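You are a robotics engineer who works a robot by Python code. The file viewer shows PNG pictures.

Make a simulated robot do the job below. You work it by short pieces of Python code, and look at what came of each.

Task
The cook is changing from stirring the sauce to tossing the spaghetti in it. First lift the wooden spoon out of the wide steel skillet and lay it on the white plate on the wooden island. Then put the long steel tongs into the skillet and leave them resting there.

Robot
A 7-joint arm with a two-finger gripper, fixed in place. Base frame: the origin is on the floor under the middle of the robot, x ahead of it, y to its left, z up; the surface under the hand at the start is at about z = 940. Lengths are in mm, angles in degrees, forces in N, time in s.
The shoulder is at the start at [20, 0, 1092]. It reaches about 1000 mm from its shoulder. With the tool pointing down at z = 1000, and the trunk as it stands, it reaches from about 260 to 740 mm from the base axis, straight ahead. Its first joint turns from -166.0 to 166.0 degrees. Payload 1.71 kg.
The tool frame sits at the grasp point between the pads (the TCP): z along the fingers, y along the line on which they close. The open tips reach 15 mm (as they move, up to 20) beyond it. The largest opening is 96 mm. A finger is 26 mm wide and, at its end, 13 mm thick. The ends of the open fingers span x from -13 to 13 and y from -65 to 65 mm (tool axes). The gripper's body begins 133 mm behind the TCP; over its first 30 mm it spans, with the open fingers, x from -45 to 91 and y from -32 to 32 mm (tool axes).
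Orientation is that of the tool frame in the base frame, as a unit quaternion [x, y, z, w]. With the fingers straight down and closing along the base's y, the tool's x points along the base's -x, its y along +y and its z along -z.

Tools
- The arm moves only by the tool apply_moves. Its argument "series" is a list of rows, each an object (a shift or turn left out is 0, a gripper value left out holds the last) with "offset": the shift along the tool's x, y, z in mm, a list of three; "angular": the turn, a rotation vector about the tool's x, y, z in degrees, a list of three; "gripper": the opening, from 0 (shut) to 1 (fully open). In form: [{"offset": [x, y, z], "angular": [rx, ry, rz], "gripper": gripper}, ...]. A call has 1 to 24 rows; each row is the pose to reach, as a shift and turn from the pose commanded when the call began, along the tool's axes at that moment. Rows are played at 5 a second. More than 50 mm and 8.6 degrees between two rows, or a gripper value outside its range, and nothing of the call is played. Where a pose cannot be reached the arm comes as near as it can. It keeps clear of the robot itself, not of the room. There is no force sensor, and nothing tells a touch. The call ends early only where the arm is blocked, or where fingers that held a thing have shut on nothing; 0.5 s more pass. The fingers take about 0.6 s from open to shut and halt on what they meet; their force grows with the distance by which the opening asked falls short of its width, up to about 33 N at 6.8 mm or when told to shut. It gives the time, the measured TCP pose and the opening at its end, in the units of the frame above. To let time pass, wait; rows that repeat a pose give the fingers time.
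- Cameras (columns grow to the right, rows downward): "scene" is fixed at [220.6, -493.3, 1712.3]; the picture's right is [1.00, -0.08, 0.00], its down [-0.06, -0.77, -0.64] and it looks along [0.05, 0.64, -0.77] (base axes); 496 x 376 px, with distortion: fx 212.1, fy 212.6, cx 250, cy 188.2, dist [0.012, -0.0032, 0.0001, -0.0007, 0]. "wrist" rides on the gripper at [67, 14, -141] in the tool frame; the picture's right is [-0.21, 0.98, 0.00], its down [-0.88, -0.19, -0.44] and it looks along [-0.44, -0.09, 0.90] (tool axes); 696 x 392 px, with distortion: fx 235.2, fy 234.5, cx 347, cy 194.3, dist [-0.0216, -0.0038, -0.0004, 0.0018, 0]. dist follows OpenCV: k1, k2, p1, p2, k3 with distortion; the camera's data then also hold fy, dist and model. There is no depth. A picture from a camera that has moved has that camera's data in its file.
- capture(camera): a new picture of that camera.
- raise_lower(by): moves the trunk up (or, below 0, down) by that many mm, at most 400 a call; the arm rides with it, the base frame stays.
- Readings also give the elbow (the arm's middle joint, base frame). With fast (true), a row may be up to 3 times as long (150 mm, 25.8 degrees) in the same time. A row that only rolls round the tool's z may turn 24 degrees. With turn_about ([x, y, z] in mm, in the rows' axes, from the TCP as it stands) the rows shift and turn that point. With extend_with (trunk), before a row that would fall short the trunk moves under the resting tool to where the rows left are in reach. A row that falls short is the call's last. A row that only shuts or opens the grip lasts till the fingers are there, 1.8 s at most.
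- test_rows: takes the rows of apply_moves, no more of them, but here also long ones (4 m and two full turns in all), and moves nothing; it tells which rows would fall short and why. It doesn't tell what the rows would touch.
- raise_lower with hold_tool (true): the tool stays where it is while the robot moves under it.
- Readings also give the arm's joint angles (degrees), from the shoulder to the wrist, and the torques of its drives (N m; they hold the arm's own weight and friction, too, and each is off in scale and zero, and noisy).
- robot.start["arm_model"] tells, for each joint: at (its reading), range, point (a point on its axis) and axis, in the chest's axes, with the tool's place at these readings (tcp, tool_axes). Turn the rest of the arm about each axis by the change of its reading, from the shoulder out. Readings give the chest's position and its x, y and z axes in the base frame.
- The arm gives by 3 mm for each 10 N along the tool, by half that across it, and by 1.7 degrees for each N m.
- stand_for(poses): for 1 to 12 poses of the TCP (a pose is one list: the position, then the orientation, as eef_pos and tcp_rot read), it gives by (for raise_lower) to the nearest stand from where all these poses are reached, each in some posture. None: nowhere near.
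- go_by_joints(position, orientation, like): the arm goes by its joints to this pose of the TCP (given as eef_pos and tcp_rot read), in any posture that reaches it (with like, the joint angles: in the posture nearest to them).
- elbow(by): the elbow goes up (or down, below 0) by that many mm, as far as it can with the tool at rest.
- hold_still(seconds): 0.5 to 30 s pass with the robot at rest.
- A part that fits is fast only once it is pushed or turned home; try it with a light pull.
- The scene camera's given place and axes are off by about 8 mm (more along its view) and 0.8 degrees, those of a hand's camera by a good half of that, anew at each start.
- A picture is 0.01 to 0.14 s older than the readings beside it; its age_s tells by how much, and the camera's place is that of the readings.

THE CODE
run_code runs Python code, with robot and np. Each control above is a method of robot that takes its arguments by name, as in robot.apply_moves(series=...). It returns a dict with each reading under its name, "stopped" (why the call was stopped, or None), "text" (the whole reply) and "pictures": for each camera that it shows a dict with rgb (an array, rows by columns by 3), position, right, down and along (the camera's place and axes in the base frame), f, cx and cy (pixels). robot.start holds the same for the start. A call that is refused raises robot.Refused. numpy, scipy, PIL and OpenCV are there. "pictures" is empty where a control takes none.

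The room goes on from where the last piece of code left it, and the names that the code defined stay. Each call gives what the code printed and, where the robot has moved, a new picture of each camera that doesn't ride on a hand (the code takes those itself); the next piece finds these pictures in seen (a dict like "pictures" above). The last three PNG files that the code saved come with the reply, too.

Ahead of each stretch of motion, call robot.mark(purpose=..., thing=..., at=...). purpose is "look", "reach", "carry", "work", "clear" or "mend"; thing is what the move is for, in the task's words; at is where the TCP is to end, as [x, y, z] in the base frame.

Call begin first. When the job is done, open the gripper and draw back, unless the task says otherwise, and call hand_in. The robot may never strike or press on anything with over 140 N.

Request:
begin()

```text
The code runs in /workdir/runs/start0.
t: 0.0
eef_pos: [477.7, 38.1, 1365.9]
tcp_rot: [-0.001, 1.0, 0.0, 0.0]
grip_width: 96.0
joint angles: [-2.3, 13.6, 4.2, 55.5, -1.2, 110.0, 5.9]
joint torques: [-0.23, -15.02, -0.71, -7.54, -0.1, 0.14, -0.1]
elbow: [153.1, 6.8, 1473.8]
trunk travel left (down, up): [-170.0, 215.0]
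chest position: [18.0, 0.1, 1091.4]
chest axes: [[0.9999, -0.0002, -0.0166], [0.0002, 1.0, 0.0], [0.0166, 0.0, 0.9999]]
at 0 s; pictures: scene
```

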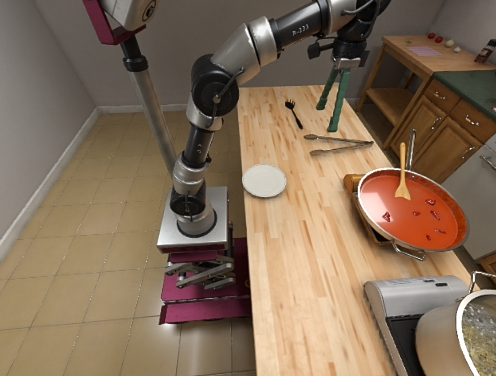

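```python
import numpy as np, cv2
from PIL import Image
print(robot.start.keys())
print(robot.start['arm_model'])
s=robot.capture(camera='scene'); w=robot.capture(camera='wrist')
print(s['text']); print(w['text'])
S0=s['pictures']['scene']; W0=w['pictures']['wrist']
print({k:v for k,v in S0.items() if k!='rgb'})
print({k:v for k,v in W0.items() if k!='rgb'})
def save(p,name,k=3,box=None):
    im=Image.fromarray(p['rgb'])
    if box: im=im.crop(box)
    im=im.resize((int(im.width*k),int(im.height*k)),Image.BICUBIC); im.save(name)
save(S0,'s0.png',3); save(W0,'w0.png',2)
```

```text
dict_keys(['stopped', 'text', 't', 'eef_pos', 'tcp_rot', 'grip_width', 'joint angles', 'joint torques', 'elbow', 'trunk travel left (down, up)', 'chest position', 'chest axes', 'pictures', 'arm_model'])
{'at': [-2.25, 13.61, 4.16, 55.53, -1.15, 110.03, 5.92], 'range': [[-164.0, 164.0], [-84.0, 118.0], [-147.0, 147.0], [2.0, 147.0], [-164.0, 164.0], [-115.0, 115.0], [-172.0, 172.0]], 'point': [[4.7, 0.0, -168.9], [1.9, 0.0, 0.5], [28.3, 1.1, 118.3], [127.3, 7.9, 384.8], [212.8, 16.2, 460.8], [424.7, 38.3, 546.1], [426.9, 38.3, 476.2]], 'axis': [[0.0166, 0.0, -0.9999], [-0.0393, 0.9992, -0.0006], [0.2189, 0.0092, 0.9757], [-0.1099, 0.9938, 0.0153], [0.9232, 0.0964, 0.3721], [-0.1025, 0.9947, -0.0034], [0.0318, -0.0001, -0.9995]], 'slides': [False, False, False, False, False, False, False], 'tcp': [432.8, 38.3, 289.3], 'tool_axes': [[-0.9995, 0.0007, -0.0318], [0.0007, 1.0, -0.0001], [0.0318, -0.0001, -0.9995]]}
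taken
taken
{'position': array([ 220.6, -493.3, 1712.3]), 'right': array([ 0.9969, -0.0783,  0.    ]), 'down': array([-0.0601, -0.7659, -0.6402]), 'along': array([ 0.0501,  0.6382, -0.7682]), 'f': 212.1, 'cx': 250.0, 'cy': 188.2, 'fy': 212.6, 'dist': array([ 0.012 , -0.0032,  0.0001, -0.0007,  0.    ]), 'model': 'radial', 'age_s': 0.058}
{'position': array([ 411.4,   51.3, 1505.9]), 'right': array([ 2.068e-01,  9.784e-01, -4.000e-04]), 'down': array([ 0.8774, -0.1853,  0.4425]), 'along': array([ 0.4329, -0.0918, -0.8968]), 'f': 235.2, 'cx': 347.0, 'cy': 194.3, 'fy': 234.5, 'dist': array([-0.0216, -0.0038, -0.0004,  0.0018,  0.    ]), 'model': 'radial', 'age_s': 0.034}
at 0 s; pictures: s0.png, w0.png
```

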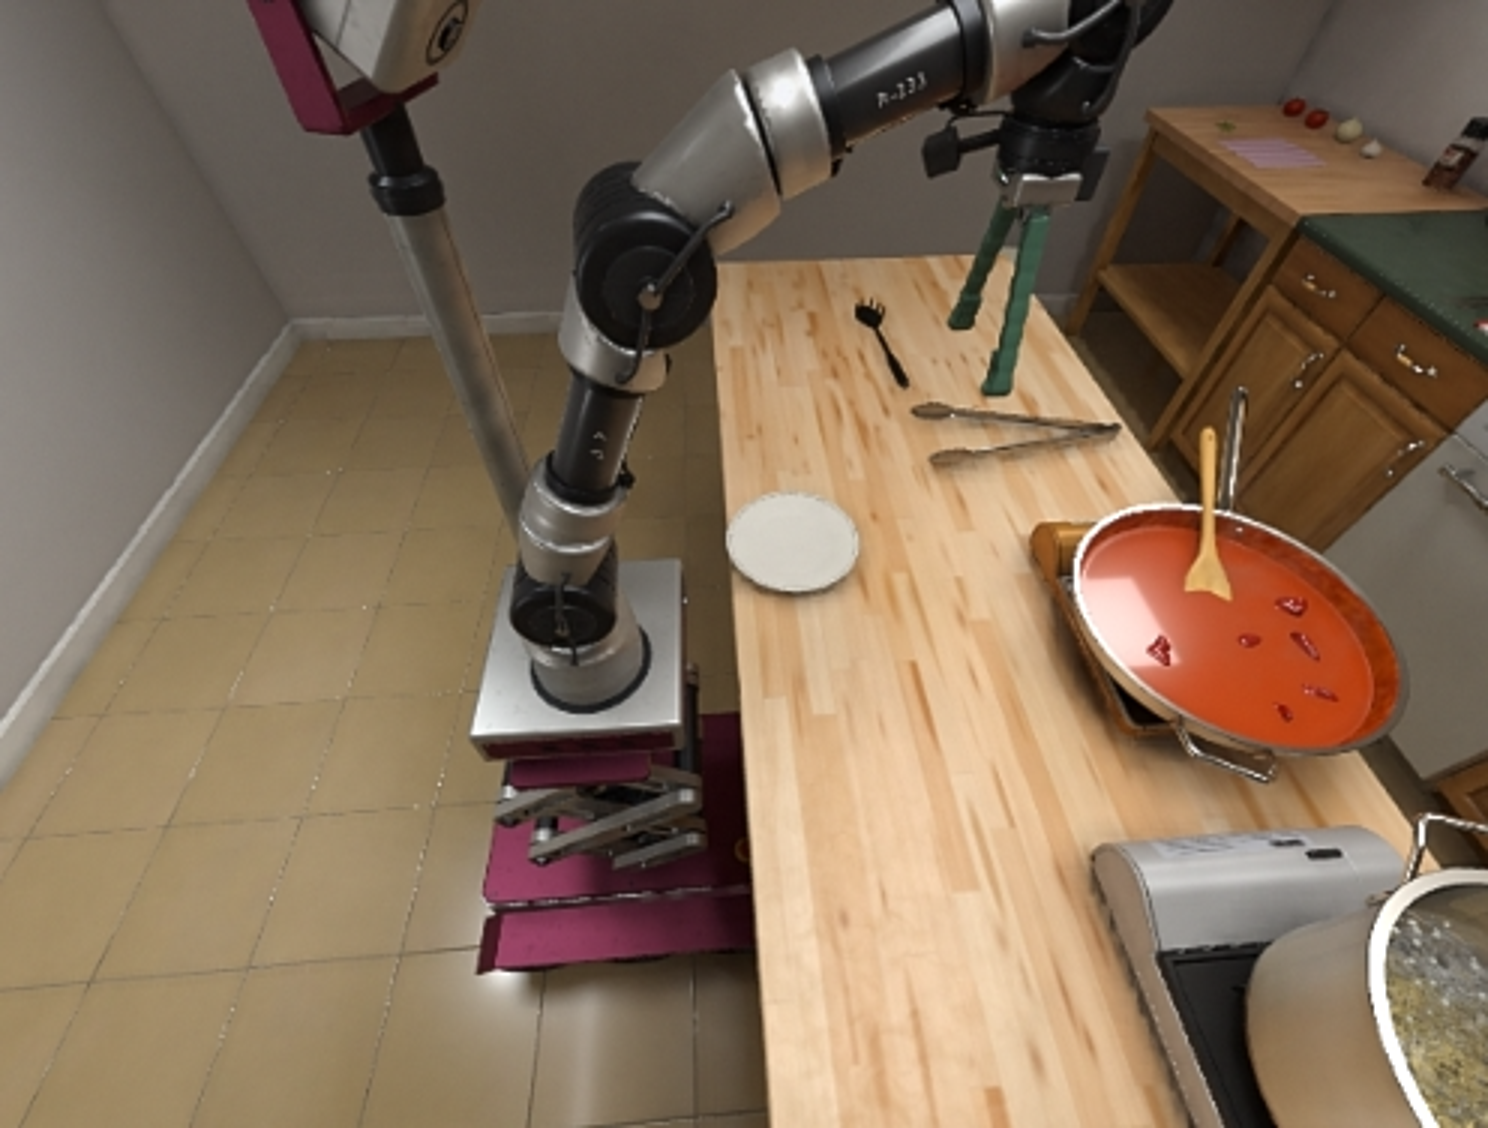

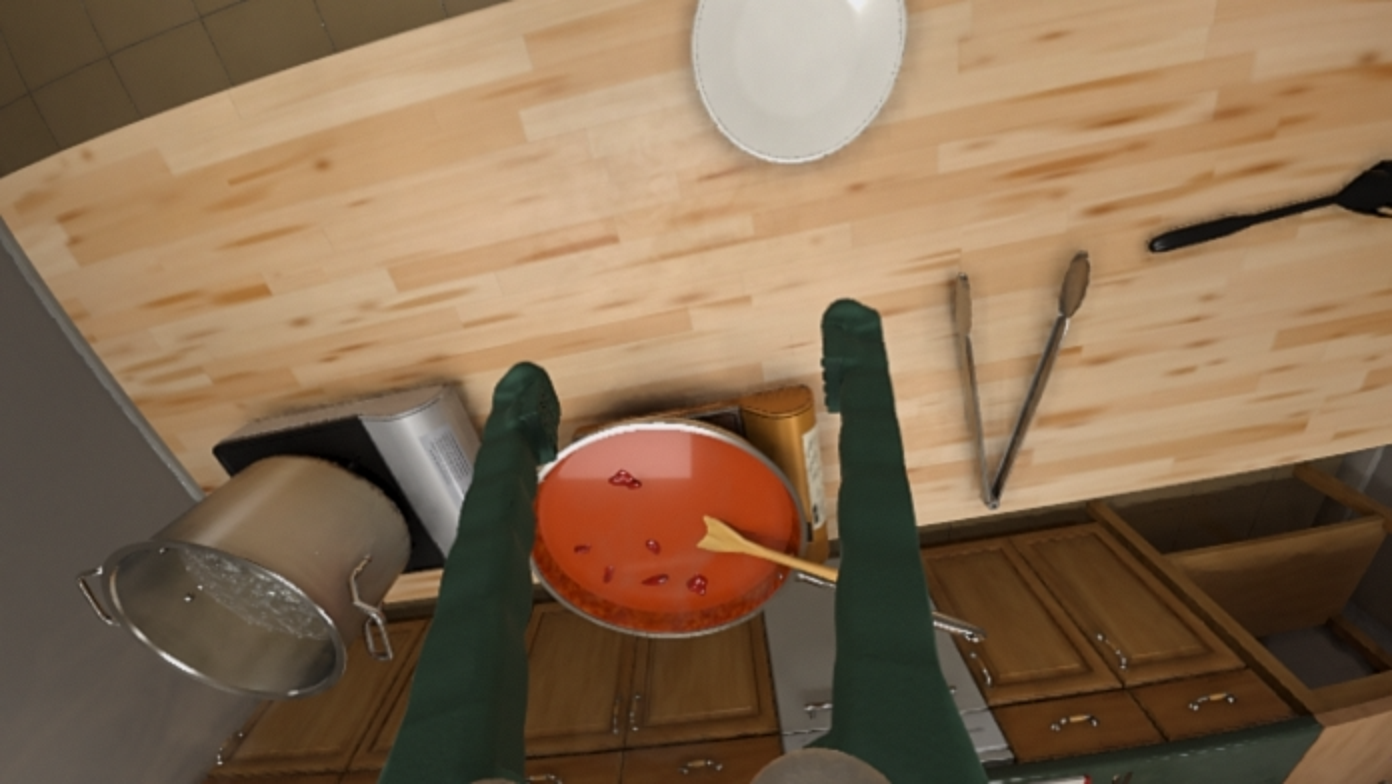

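```python
from PIL import ImageDraw
def zoom(p,name,box,k=8,grid=10,pts=None):
    im=Image.fromarray(p['rgb']).crop(box)
    im=im.resize((im.width*k,im.height*k),Image.BICUBIC)
    d=ImageDraw.Draw(im)
    if grid:
        for x in range((box[0]//grid+1)*grid,box[2],grid):
            X=(x-box[0]+.5)*k; d.line([(X,0),(X,8)],fill='cyan'); d.text((X+2,8),str(x),fill='cyan')
            for y in range((box[1]//grid+1)*grid,box[3],grid):
                Y=(y-box[1]+.5)*k; d.ellipse([X-1,Y-1,X+1,Y+1],fill='cyan')
        for y in range((box[1]//grid+1)*grid,box[3],grid):
            Y=(y-box[1]+.5)*k; d.line([(0,Y),(8,Y)],fill='cyan'); d.text((10,Y-4),str(y),fill='cyan')
    if pts is not None:
        for (x,y) in pts:
            X=(x-box[0]+.5)*k;Y=(y-box[1]+.5)*k; d.ellipse([X-2,Y-2,X+2,Y+2],fill='blue')
    im.save(name)
def Kof(p): return np.array([[p['f'],0,p['cx']],[0,p['fy'],p['cy']],[0,0,1.]])
def Rof(p): return np.array([p['right'],p['down'],p['along']]).T
def ray(p,u,v):
    x=cv2.undistortPoints(np.array([[[u,v]]],float),Kof(p),np.array(p['dist'],float))[0,0]
    d=Rof(p)@np.array([x[0],x[1],1]); return np.array(p['position'],float),d/np.linalg.norm(d)
def onz(p,u,v,z):
    o,d=ray(p,u,v); return o+d*(z-o[2])/d[2]
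def proj(p,P):
    P=np.atleast_2d(np.array(P,float)); c=(P-p['position'])@Rof(p)
    return cv2.projectPoints(c,np.zeros(3),np.zeros(3),Kof(p),np.array(p['dist'],float))[0][:,0]
def tri(*obs):
    A=np.zeros((3,3));b=np.zeros(3);rs=[]
    for p,u,v in obs:
        o,d=ray(p,u,v);M=np.eye(3)-np.outer(d,d);A+=M;b+=M@o;rs.append((o,M))
    P=np.linalg.solve(A,b); return P.round(1),[round(float(np.linalg.norm(M@(P-o))),1) for o,M in rs]
np.set_printoptions(suppress=True,precision=2)
zoom(S0,'a.png',(335,115,485,270),8)
zoom(W0,'b.png',(255,180,505,335),6)
zoom(S0,'c.png',(230,90,385,210),8)
```

```text
at 0 s; pictures: a.png, b.png, c.png
```

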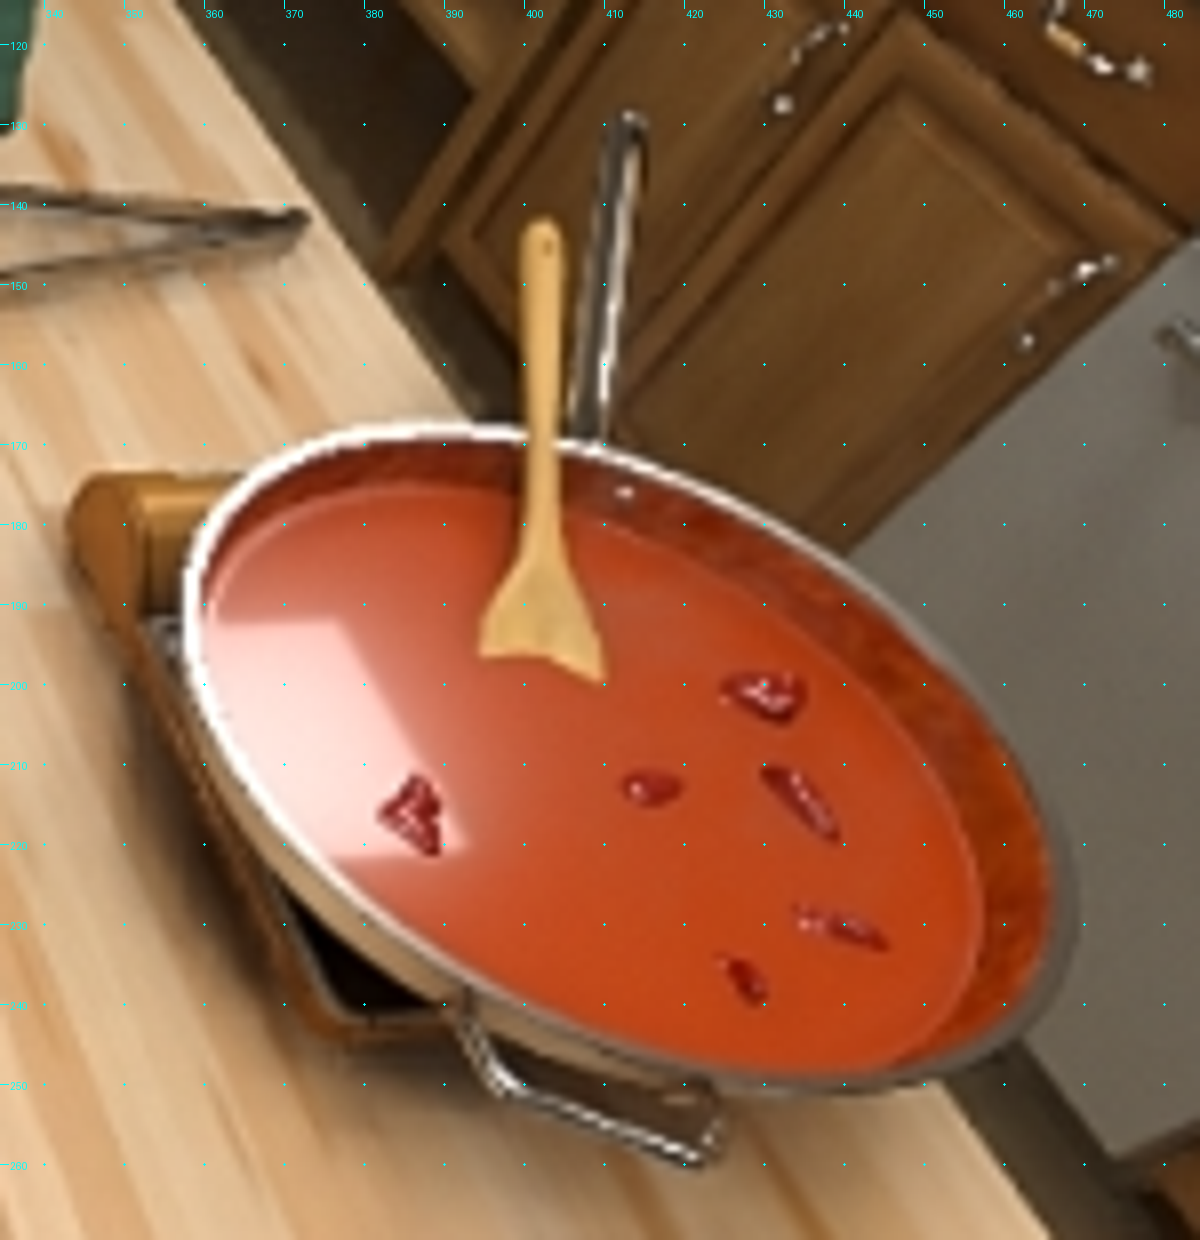

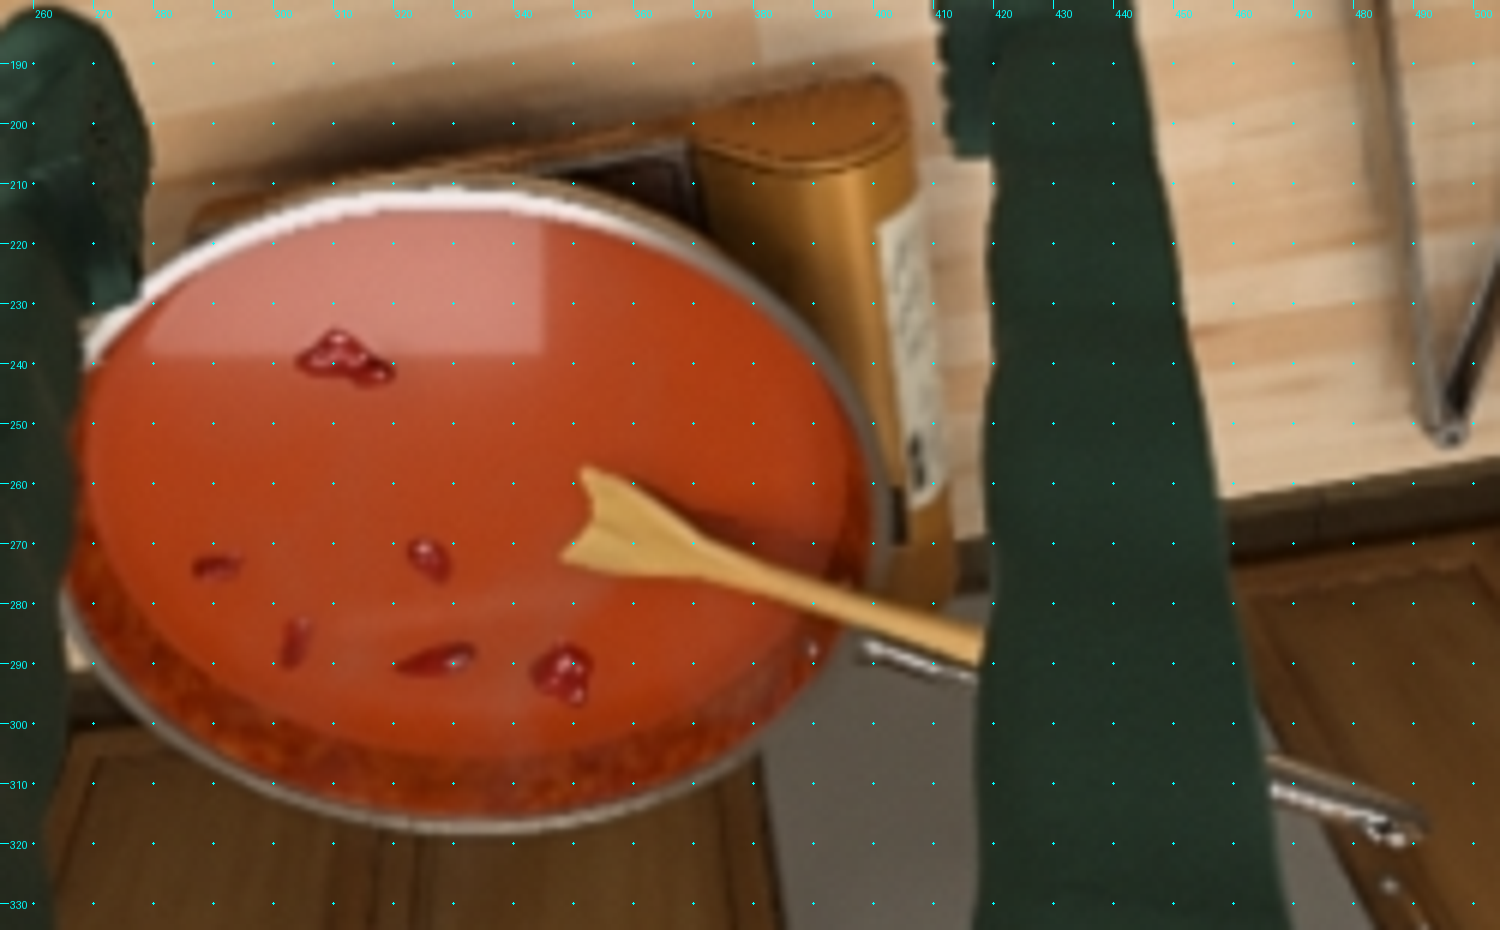

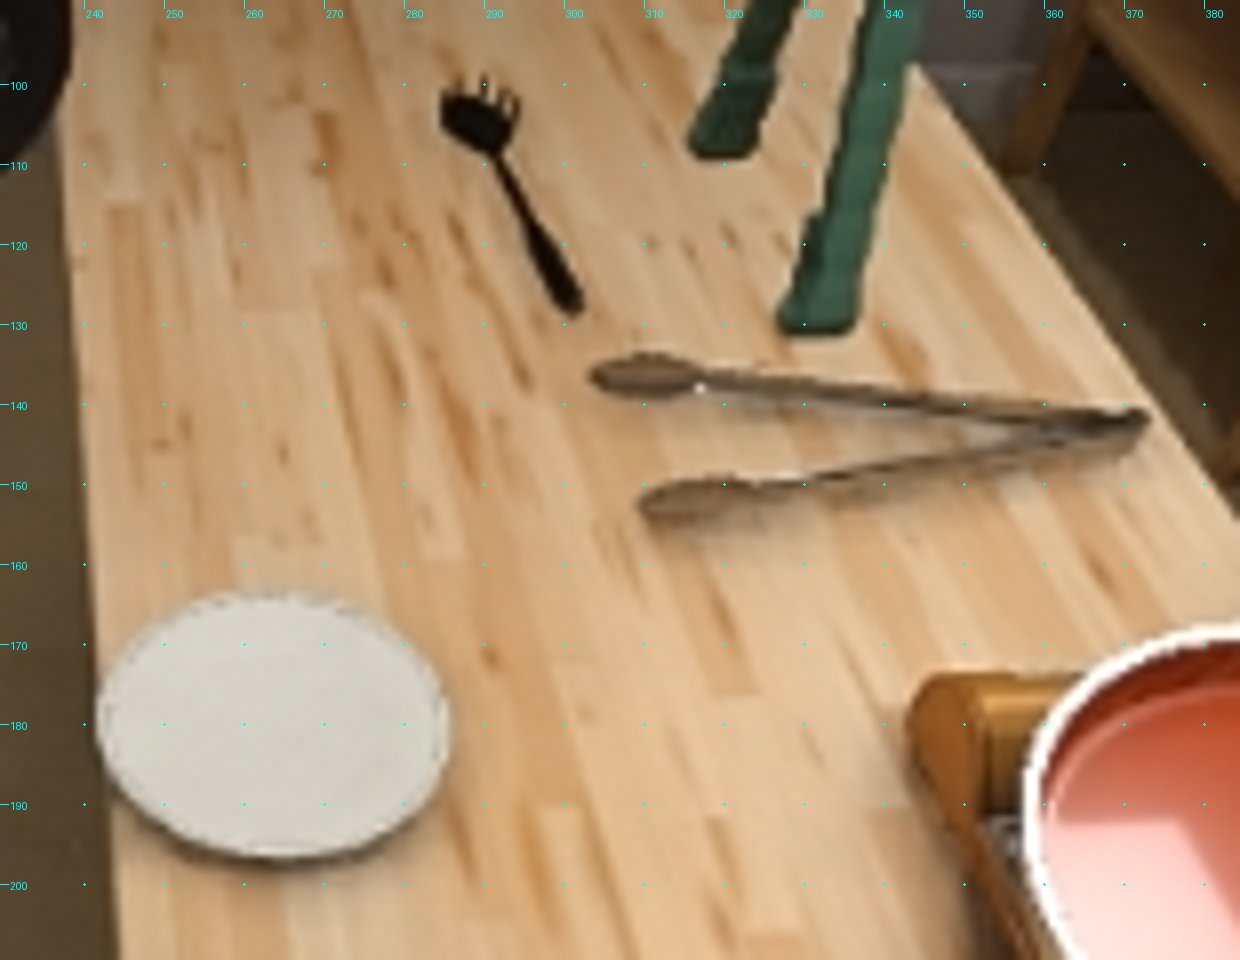

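```python
zoom(W0,'a.png',(455,105,595,270),7)
zoom(W0,'b.png',(335,0,475,100),8)
print('spoon L',tri((S0,394.3,196.3),(W0,351.5,257.3)))
print('spoon R',tri((S0,410,199.7),(W0,348,272.3)))
print('chunk',tri((S0,416,213),(W0,326,272.5)))
print('chunk',tri((S0,430.5,201.3),(W0,348.5,291.5)))
print('chunk',tri((S0,427.5,237),(W0,290.5,274)))
print('rivet',tri((S0,412.7,176),(W0,390,287.7)))
print('handle end',tri((S0,413,129),(W0,490,318.5)))
print('tong hinge',tri((S0,372,141.7),(W0,496.3,252)))
print('fork end',tri((S0,301.3,128.5),(W0,574.5,122.5)))
```

```text
spoon L (array([ 825.7,  -23.7, 1038.6]), [7.5, 7.5])
spoon R (array([ 878.7,  -43.9, 1036.3]), [8.6, 8.6])
chunk (array([ 869.2, -103.1, 1033.8]), [8.3, 8.3])
chunk (array([ 953.2,  -57.8, 1035.4]), [9.3, 9.3])
chunk (array([ 853.7, -199.6, 1033.6]), [7.2, 7.2])
rivet (array([ 939.7,   60. , 1054.8]), [8.9, 8.9])
handle end (array([1057.1,  307.6, 1104.7]), [9.5, 9.5])
tong hinge (array([941. , 377.1, 986.5]), [9.1, 9.1])
fork end (array([ 583.1,  491.2, 1017.7]), [0.8, 0.8])
at 0 s; pictures: a.png, b.png
```

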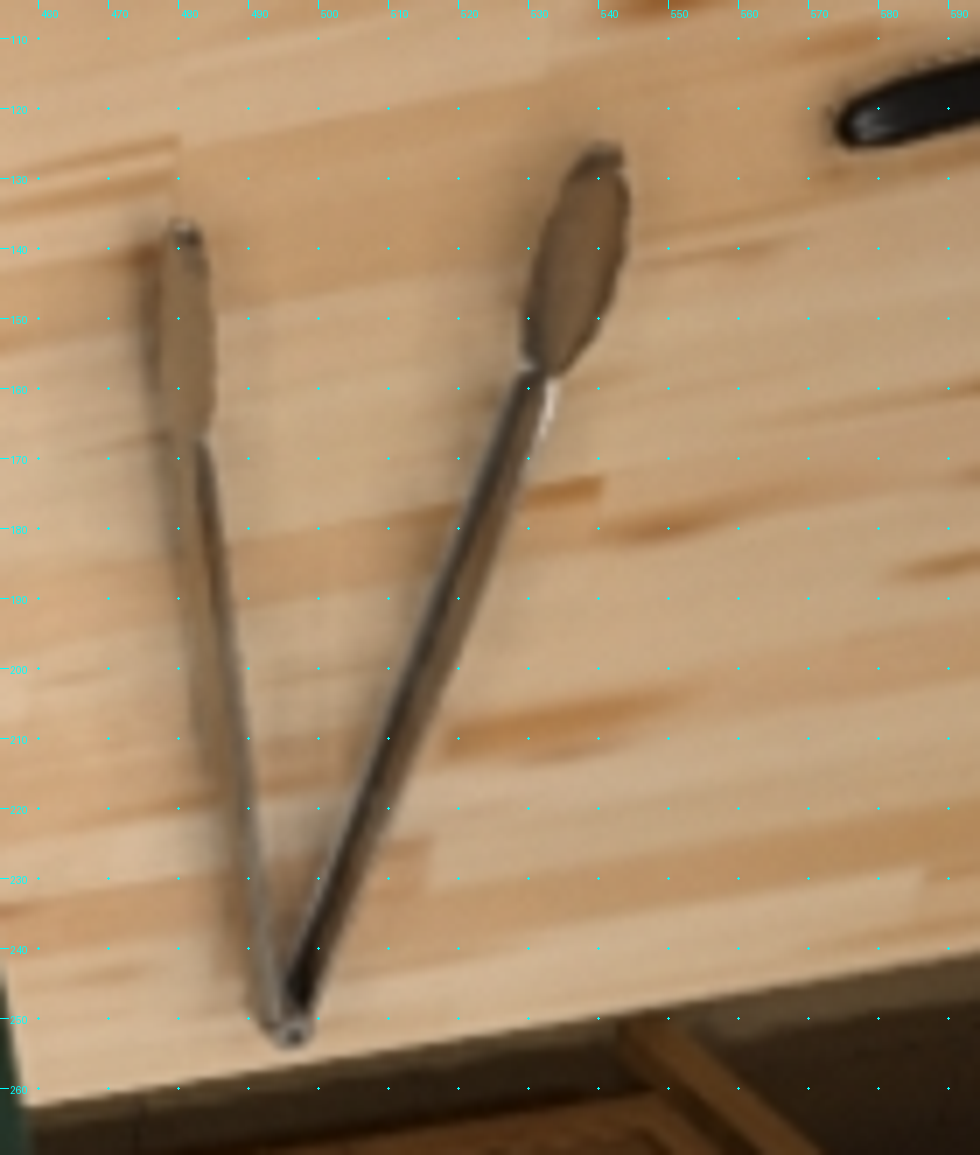

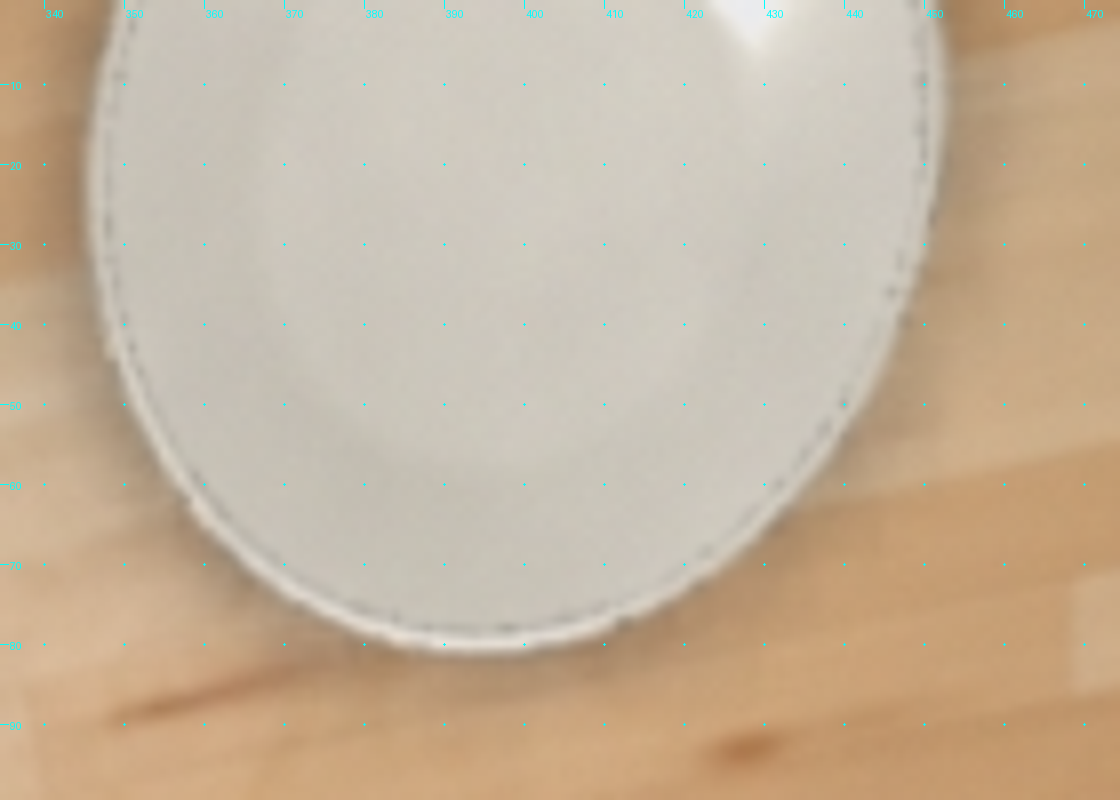

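```python
def ortho(p,z,x0,x1,y0,y1,res=1.0):
    xs=np.arange(x0,x1,res);ys=np.arange(y1,y0,-res)
    X,Y=np.meshgrid(xs,ys);P=np.stack([X,Y,np.full_like(X,z)],-1).reshape(-1,3).astype(float)
    c=(P-p['position'])@Rof(p); x=c[:,0]/c[:,2];y=c[:,1]/c[:,2];r2=x*x+y*y
    k1,k2,p1,p2,k3=p['dist'];f=1+k1*r2+k2*r2**2
    u=(x*f+2*p1*x*y+p2*(r2+2*x*x))*p['f']+p['cx'];v=(y*f+p1*(r2+2*y*y)+2*p2*x*y)*p['fy']+p['cy']
    bad=(c[:,2]<=0)|(r2>4.5);u[bad]=-10;v[bad]=-10
    return cv2.remap(p['rgb'],u.reshape(X.shape).astype('f4'),v.reshape(X.shape).astype('f4'),cv2.INTER_CUBIC)
a=ortho(S0,940,150,1150,-500,800);b=ortho(W0,940,150,1150,-500,800)
Image.fromarray(np.hstack([a,b])).save('a.png')
```

```text
at 0 s; pictures: a.png
```

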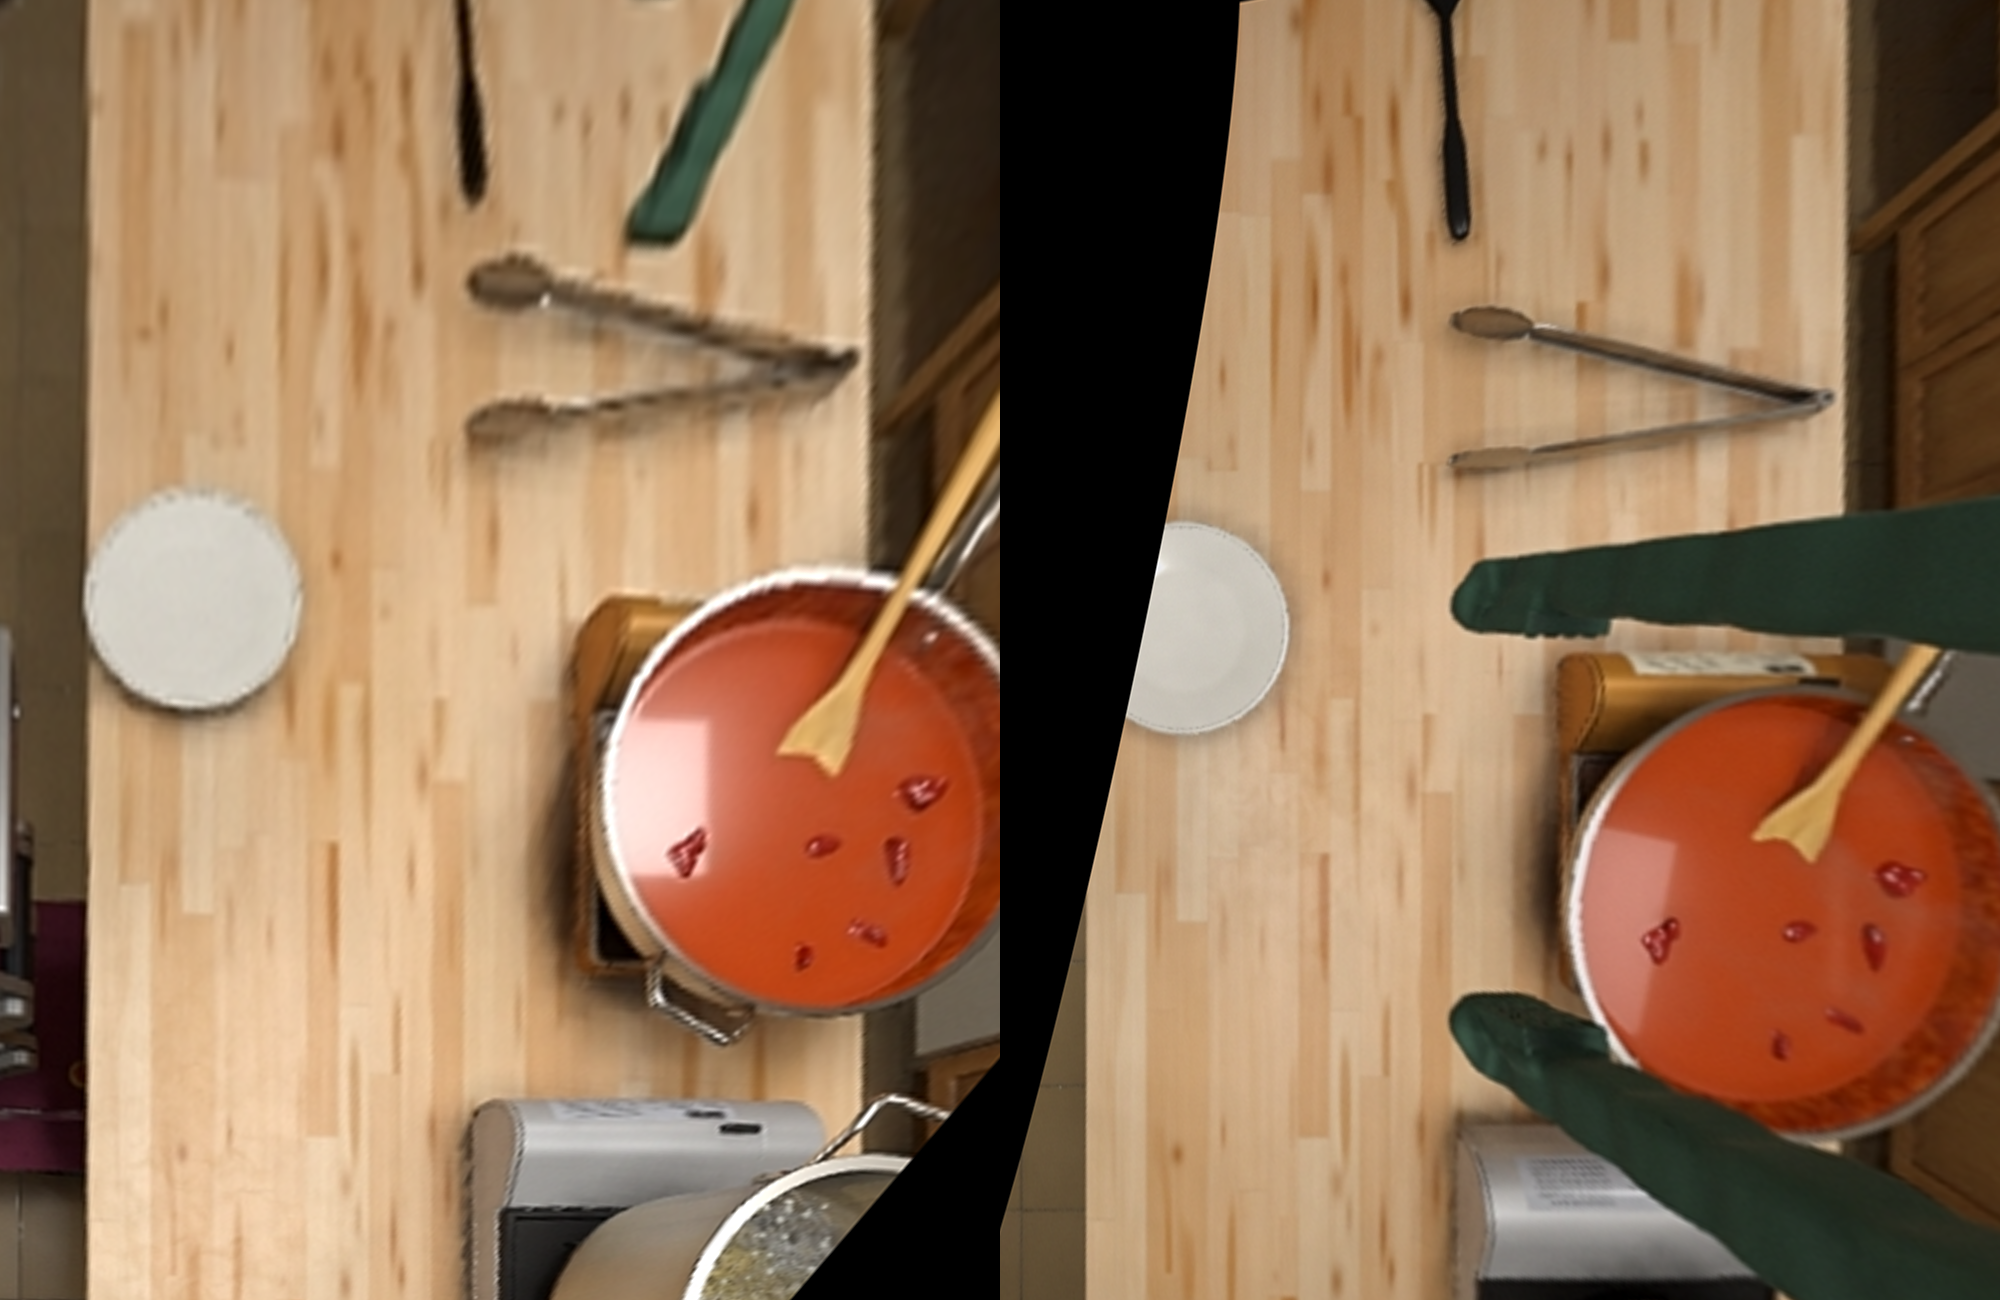

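```python
from scipy.spatial.transform import Rotation as Rot, Slerp
from scipy.optimize import least_squares
def woodmask(im):
    h=cv2.cvtColor(im,cv2.COLOR_RGB2HSV)
    return (h[...,0]>=10)&(h[...,0]<=22)&(h[...,1]>45)&(h[...,1]<165)&(h[...,2]>150)
def feat(im,s=2.5):
    g=im.astype('f4');g=g[...,2]*.6+g[...,1]*.4
    return cv2.GaussianBlur(g,(0,0),s)-cv2.GaussianBlur(g,(0,0),15)
def match(pa,pb,z=940,box=(200,1050,-500,800),h=45,sr=45,step=45,thr=.7,rawa=None,rawb=None):
    a=ortho(pa,z,*box);b=ortho(pb,z,*box);ma=woodmask(a);mb=woodmask(b);fa=feat(a);fb=feat(b)
    out=[]
    for r in range(h+sr,a.shape[0]-h-sr,step):
        for c in range(h+sr,a.shape[1]-h-sr,step):
            if ma[r-h-8:r+h+8,c-h-8:c+h+8].mean()<.998: continue
            R=cv2.matchTemplate(fb[r-h-sr:r+h+sr,c-h-sr:c+h+sr],fa[r-h:r+h,c-h:c+h],cv2.TM_CCOEFF_NORMED)
            _,m,_,(j,i)=cv2.minMaxLoc(R)
            if m<thr or i in(0,2*sr) or j in (0,2*sr): continue
            r2=r+i-sr;c2=c+j-sr
            if mb[r2-h:r2+h,c2-h:c2+h].mean()<.998: continue
            di=.5*(R[i-1,j]-R[i+1,j])/(R[i-1,j]-2*m+R[i+1,j]);dj=.5*(R[i,j-1]-R[i,j+1])/(R[i,j-1]-2*m+R[i,j+1])
            A=[box[0]+c,box[3]-r,z];B=[box[0]+c2+dj,box[3]-r2-di,z]
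            out.append((proj(pa,A)[0],proj(pb,B)[0],m,A,np.array(B)-A))
    return out
M0=match(S0,W0)
for m in M0: print(m[3],m[4],round(m[2],2))
zoom(S0,'a.png',(300,30,380,140),10,pts=proj(S0,[[477.7+dx,38.1+dy,1365.9-15] for dx in(-13,13) for dy in (-65,-48,48,65)]))
zoom(W0,'b.png',(220,130,470,260),6,pts=proj(W0,[[477.7+dx,38.1+dy,1365.9-15] for dx in(-13,13) for dy in (-65,-48,48,65)]))
```

```text
[695, 710, 940] [-16.67 -35.98   0.  ] 0.97
[740, 710, 940] [-17.83 -36.29   0.  ] 0.97
[695, 665, 940] [-16.33 -35.07   0.  ] 0.97
[740, 665, 940] [-17.68 -36.08   0.  ] 0.96
[695, 620, 940] [-15.82 -32.6    0.  ] 0.96
[920, 575, 940] [-22.66 -30.45   0.  ] 0.98
[425, 530, 940] [ -8.11 -42.23   0.  ] 0.91
[920, 530, 940] [-22.59 -31.76   0.  ] 0.96
[425, 485, 940] [ -8.2  -29.03   0.  ] 0.96
[425, 440, 940] [ -8.28 -27.14   0.  ] 0.97
[560, 440, 940] [-11.37 -26.79   0.  ] 0.97
[425, 395, 940] [ -8.07 -25.02   0.  ] 0.97
[560, 395, 940] [-11.52 -23.58   0.  ] 0.95
[470, 350, 940] [ -9.2  -23.53   0.  ] 0.97
[515, 350, 940] [-10.07 -23.87   0.  ] 0.97
[560, 350, 940] [-12.16 -23.32   0.  ] 0.93
[515, 305, 940] [ -9.93 -23.22   0.  ] 0.97
[560, 305, 940] [-12.4  -19.85   0.  ] 0.93
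[515, 260, 940] [ -9.6  -19.35   0.  ] 0.96
[560, 260, 940] [-12.35 -17.25   0.  ] 0.81
[515, 215, 940] [-10.18 -18.75   0.  ] 0.92
[560, 215, 940] [-11.79 -19.17   0.  ] 0.74
[515, 170, 940] [-10.42 -17.93   0.  ] 0.89
[560, 170, 940] [-11.46 -20.54   0.  ] 0.81
[515, 125, 940] [ -9.95 -16.26   0.  ] 0.95
[560, 125, 940] [-11.19 -15.36   0.  ] 0.96
[605, 125, 940] [-12.11 -18.1    0.  ] 0.91
[650, 125, 940] [-14.18 -22.62   0.  ] 0.72
[515, 80, 940] [ -9.83 -16.5    0.  ] 0.97
[560, 80, 940] [-11.28 -14.04   0.  ] 0.97
[605, 80, 940] [-12.02 -14.32   0.  ] 0.98
[650, 80, 940] [-13.65 -14.25   0.  ] 0.94
[470, 35, 940] [ -9.02 -14.43   0.  ] 0.94
[515, 35, 940] [ -9.84 -16.54   0.  ] 0.96
[560, 35, 940] [-11.15 -11.46   0.  ] 0.98
[605, 35, 940] [-11.74 -11.54   0.  ] 0.98
[335, -10, 940] [ -5.2 -13.    0. ] 0.95
[380, -10, 940] [ -6.15 -10.96   0.  ] 0.87
[425, -10, 940] [ -7.3  -11.81   0.  ] 0.79
[470, -10, 940] [ -9.04 -11.9    0.  ] 0.93
[515, -10, 940] [ -9.83 -11.47   0.  ] 0.95
[560, -10, 940] [-10.9  -11.03   0.  ] 0.97
[605, -10, 940] [-11.44 -11.07   0.  ] 0.98
[335, -55, 940] [ -5.08 -10.47   0.  ] 0.99
[380, -55, 940] [ -6.14 -10.56   0.  ] 0.93
[425, -55, 940] [ -7.64 -11.75   0.  ] 0.81
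[470, -55, 940] [ -8.96 -11.24   0.  ] 0.97
[515, -55, 940] [ -9.3  -11.06   0.  ] 0.97
[560, -55, 940] [-10.97  -8.94   0.  ] 0.98
[605, -55, 940] [-11.62  -8.19   0.  ] 0.98
[335, -100, 940] [-5.21 -8.48  0.  ] 0.99
[380, -100, 940] [-6.6  -8.17  0.  ] 0.96
[425, -100, 940] [-7.74 -9.46  0.  ] 0.9
[470, -100, 940] [-9.06 -9.23  0.  ] 0.98
[515, -100, 940] [ -9.26 -14.68   0.  ] 0.98
[560, -100, 940] [-11.16  -8.68   0.  ] 0.99
[605, -100, 940] [-11.75  -8.87   0.  ] 0.99
[335, -145, 940] [-5.2  -8.08  0.  ] 0.98
[380, -145, 940] [-6.68 -7.98  0.  ] 0.96
[425, -145, 940] [-7.76 -7.03  0.  ] 0.96
[470, -145, 940] [-9.11 -7.    0.  ] 0.98
[515, -145, 940] [-9.28 -8.35  0.  ] 0.98
[560, -145, 940] [-11.17  -4.83   0.  ] 0.98
[605, -145, 940] [-11.19  14.65   0.  ] 0.92
[335, -190, 940] [-4.98 -8.91  0.  ] 0.96
[380, -190, 940] [-6.41 -4.93  0.  ] 0.92
[425, -190, 940] [-7.92 -4.44  0.  ] 0.97
[470, -190, 940] [-8.91 -4.72  0.  ] 0.99
[515, -190, 940] [-9.75 -4.87  0.  ] 0.98
[560, -190, 940] [-11.58  -2.89   0.  ] 0.8
[335, -235, 940] [ -5.45 -33.08   0.  ] 0.95
[380, -235, 940] [-6.15 -2.55  0.  ] 0.86
[425, -235, 940] [-8.06 -1.39  0.  ] 0.95
[470, -235, 940] [-9.04 -4.16  0.  ] 0.99
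[515, -235, 940] [-9.88 -3.76  0.  ] 0.98
[560, -235, 940] [-11.24  -4.22   0.  ] 0.84
[335, -280, 940] [-5.26 25.32  0.  ] 0.93
[380, -280, 940] [-6.12 -3.46  0.  ] 0.81
[425, -280, 940] [-7.62  2.32  0.  ] 0.92
[470, -280, 940] [-9.15 -2.46  0.  ] 0.98
[515, -280, 940] [-9.55 -2.64  0.  ] 0.98
[560, -280, 940] [-10.9   -3.67   0.  ] 0.96
[335, -325, 940] [-5.31 -2.3   0.  ] 0.9
[380, -325, 940] [-5.48 -0.25  0.  ] 0.76
[425, -325, 940] [-7.52 -0.86  0.  ] 0.87
[470, -325, 940] [-9.19 -1.21  0.  ] 0.98
[515, -325, 940] [-9.33 -1.24  0.  ] 0.99
[335, -370, 940] [-5.08 -2.38  0.  ] 0.88
[380, -370, 940] [-5.55  0.41  0.  ] 0.71
[425, -370, 940] [-7.44 -0.52  0.  ] 0.78
[470, -370, 940] [-9.08 -0.95  0.  ] 0.96
[515, -370, 940] [-9.49 -0.54  0.  ] 0.96
at 0 s; pictures: a.png, b.png
```

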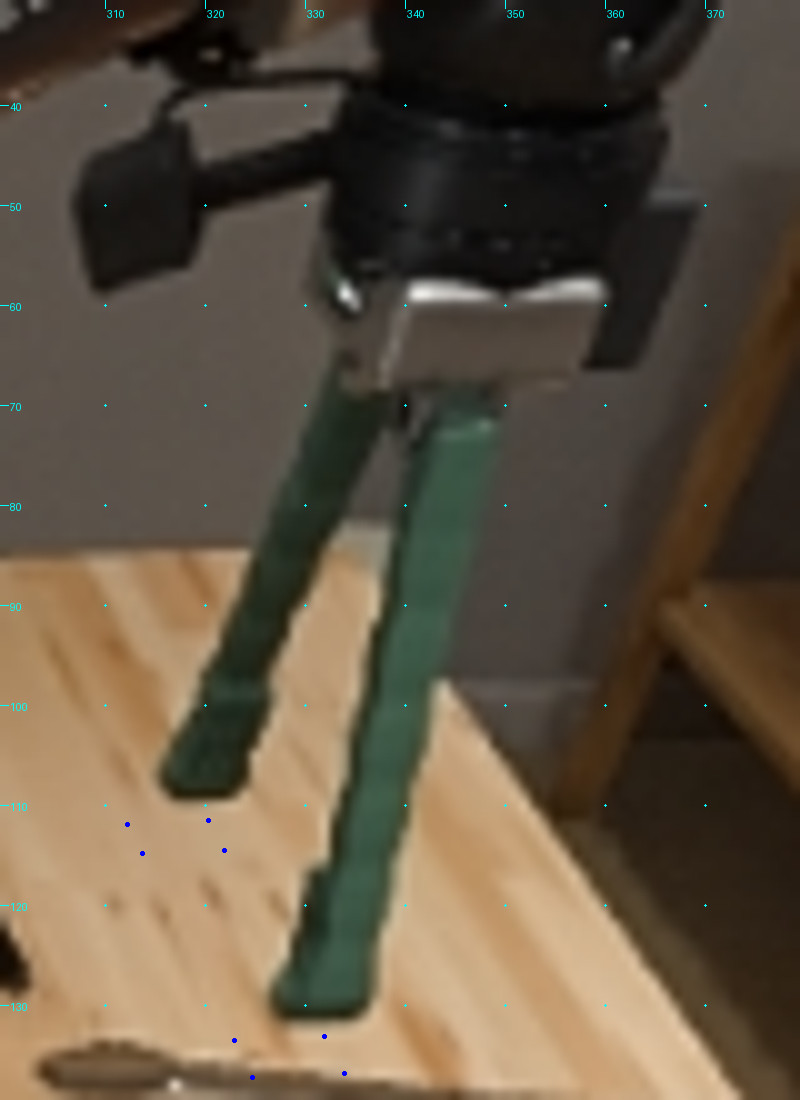

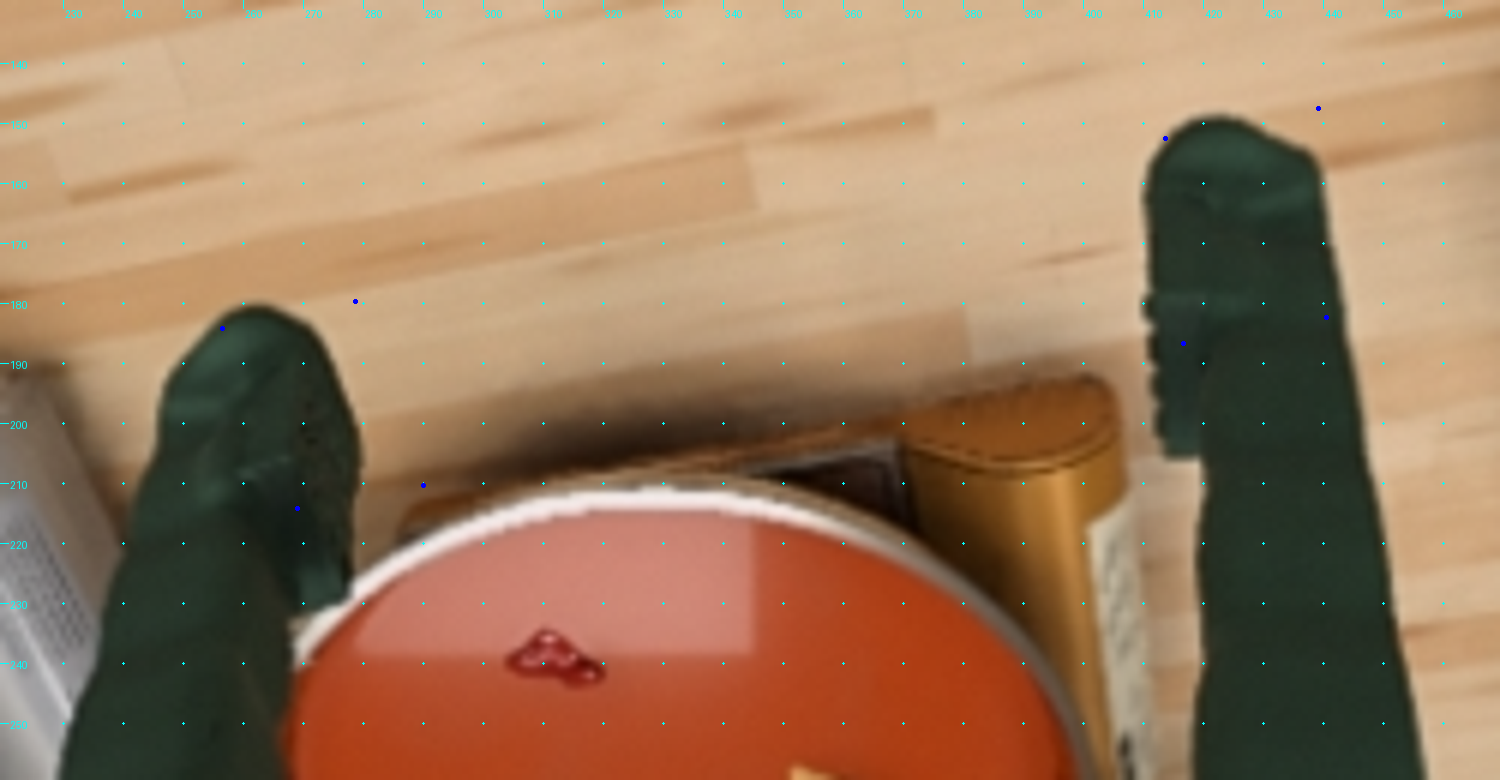

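```python
def corr(p,x):
    q=dict(p);R=Rof(p);U,_,Vt=np.linalg.svd(R);R=U@Vt
    q['position']=np.array(p['position'])+R@x[:3]
    R2=R@Rot.from_rotvec(np.radians(x[3:6])).as_matrix()
    q['right'],q['down'],q['along']=R2.T;return q
def isS(p): return p['rgb'].shape[1]==496
def C(p,x=None):
    x=X if x is None else x
    return corr(p,x[:6] if isS(p) else x[6:12])
def rays(p,uv):
    x=cv2.undistortPoints(np.array(uv,float).reshape(-1,1,2),Kof(p),np.array(p['dist'],float))[:,0]
    d=np.c_[x,np.ones(len(x))]@Rof(p).T; return d/np.linalg.norm(d,axis=1)[:,None]
def onzs(p,uv,z):
    d=rays(p,uv);o=np.array(p['position']);return o+d*((z-o[2])/d[:,2])[:,None]
def tri0(obs):
    A=np.zeros((3,3));b=np.zeros(3)
    for p,u,v in obs:
        o,d=ray(p,u,v);M=np.eye(3)-np.outer(d,d);A+=M;b+=M@o
    return np.linalg.solve(A,b)
planeM=[(S0,W0,np.array([m[0] for m in M0 if m[2]>.92]),np.array([m[1] for m in M0 if m[2]>.92]))]
free=[[(S0,394.3,196.3),(W0,351.5,257.3)],[(S0,410,199.7),(W0,348,272.3)],[(S0,416,213),(W0,326,272.5)],[(S0,430.5,201.3),(W0,348.5,291.5)],[(S0,427.5,237),(W0,290.5,274)],[(S0,412.7,176),(W0,390,287.7)],[(S0,372,141.7),(W0,496.3,252)]]
known=[(S0,331.5,131.3,[477.7,38.1-62,1352.5]),(S0,320,109.3,[477.7,38.1+50,1352.])]
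def resid(x):
    r=[x[:2]/6,[x[2]/10],x[3:6]/.6,x[6:9]/3,x[9:12]/.35,[(x[12]-940)/4]]
    for pa,pb,ua,ub in planeM:
        d=onzs(C(pa,x),ua,x[12])-onzs(C(pb,x),ub,x[12]); r+= [d[:,0]/.8,d[:,1]/2.5]
    for obs in free:
        o=[(C(p,x),u,v) for p,u,v in obs];P=tri0(o)
        for p,u,v in o: r.append((proj(p,P)[0]-[u,v])/.5)
    for p,u,v,P in known: r.append((proj(C(p,x),P)[0]-[u,v])/.5)
    return np.concatenate(r)
X=np.r_[np.zeros(12),940]
def BA():
    global X
    sol=least_squares(resid,X,loss='soft_l1',f_scale=1.5);X=sol.x
    print(X,'\nsd',np.sqrt(np.diag(np.linalg.inv(sol.jac.T@sol.jac))),'rms',np.sqrt(np.mean(sol.fun**2)),sol.fun[-2*len(known):])
BA()
for obs in free: print(tri(*[(C(p),u,v) for p,u,v in obs]))
S=C(S0);W=C(W0)
print('handle end',tri((S,413,129),(W,490,318.5)))
print('tong tips',tri((S,303.3,136.5),(W,541,125.5)),tri((S,309.3,152.5),(W,480.7,136.5)))
print('fork end',tri((S,301.3,128.5),(W,574.5,122.5)))
```

```text
[ -1.94   4.66  15.78  -0.45   0.19  -0.22   0.96   1.3   -1.52  -0.32
  -0.02  -0.16 942.24] 
sd [3.29 2.37 5.72 0.12 0.24 0.26 2.49 1.65 2.22 0.21 0.17 0.25 3.77] rms 1.4394483624020031 [ 0.36  0.07 -0.39 -0.35]
(array([ 830.1,  -24.1, 1030. ]), [0.1, 0.1])
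(array([ 882.5,  -44.3, 1029.1]), [0.7, 0.7])
(array([ 871.9, -104. , 1028. ]), [0.5, 0.5])
(array([ 956. ,  -58.1, 1029.8]), [1.0, 1.0])
(array([ 854.9, -200.5, 1030. ]), [0.3, 0.3])
(array([ 944.5,   60.7, 1046.5]), [0.3, 0.3])
(array([959.2, 391.4, 962.6]), [0.5, 0.5])
handle end (array([1062.3,  310.9, 1095.6]), [0.5, 0.5])
tong tips (array([597.2, 467.1, 960.5]), [0.1, 0.1]) (array([594.7, 328.5, 964. ]), [0.3, 0.3])
fork end (array([606.5, 549. , 955.4]), [0.5, 0.5])
at 0 s; pictures: none, as the robot has not moved
```

```python
def fitcirc(obs,x0):
    def f(x):
        return np.concatenate([np.linalg.norm(onzs(p,uv,x[2])[:,:2]-x[:2],axis=1)-x[3] for p,uv in obs])
    s=least_squares(f,x0);return s.x,np.std(s.fun)
def Z(box,k,pts): return [(box[0]+x/k-.5,box[1]+y/k-.5) for x,y in pts]
rimS=Z((335,115),8,[(183,620),(215,515),(300,445),(430,420),(620,450),(800,527),(950,650),(1045,790),(1079,910),(1040,1020),(930,1085),(820,1096),(650,1070),(480,1000),(330,895),(225,760)])
rimW=Z((255,180),6,[(450,186),(300,206),(170,272),(600,203),(750,283),(850,395),(890,520),(850,660),(750,755),(620,815),(480,835),(330,815),(180,750),(80,650)])
print('rim',fitcirc([(S,rimS),(W,rimW)],[860,-80,1060,180]))
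plS=Z((230,90),8,[(97,720),(130,645),(200,601),(270,592),(360,613),(430,675),(453,745),(420,812),(350,850),(280,858),(190,838),(120,782)])
plW=Z((335,0),8,[(86,190),(97,70),(105,350),(190,510),(320,618),(480,656),(640,620),(790,515),(900,330),(945,110)])
print('plate',fitcirc([(S,plS),(W,plW)],[340,170,960,100]))
sauS=Z((335,115),8,[(208,620),(260,530),(400,483),(620,525),(800,635),(920,765),(983,910),(960,1010)])
sauW=Z((255,180),6,[(848,490),(810,610),(700,700),(480,757),(300,728),(150,620),(90,480)])
print('sauce',fitcirc([(S,sauS),(W,sauW)],[860,-80,1030,160]))
# spoon axis by intersecting planes
def plane(p,a,b):
    o,d1=ray(p,*a);_,d2=ray(p,*b);n=np.cross(d1,d2);return o,n/np.linalg.norm(n)
def onplane(p,uv,pl):
    o,d=ray(p,*uv);return o+d*((pl[0]-o)@pl[1])/(d@pl[1])
pl=plane(W,*Z((255,180),6,[(720,567),(980,645)]))
for uv in [(402.3,141.7),(402.3,150),(402.2,160),(402.2,169.5),(402.3,178),(402.2,184)]: print(uv,onplane(S,uv,pl))
zoom(S0,'a.png',(385,135,425,205),16,5)
zoom(W0,'b.png',(340,250,425,300),16,5)
```

```text
rim (array([ 841.23,  -79.99, 1061.34,  183.41]), np.float64(2.096589636586519))
plate (array([338.57, 168.02, 957.21, 103.44]), np.float64(1.0286684951319638))
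sauce (array([ 844.08,  -79.24, 1028.52,  167.39]), np.float64(2.7791298740510535))
(402.3, 141.7) [ 956.05  218.32 1099.28]
(402.3, 150) [ 938.57  175.71 1089.04]
(402.2, 160) [ 917.14  125.95 1078.03]
(402.2, 169.5) [ 898.88   81.58 1067.42]
(402.3, 178) [ 884.36   44.13 1057.61]
(402.2, 184) [ 872.47   17.6  1052.19]
at 0 s; pictures: a.png, b.png
```

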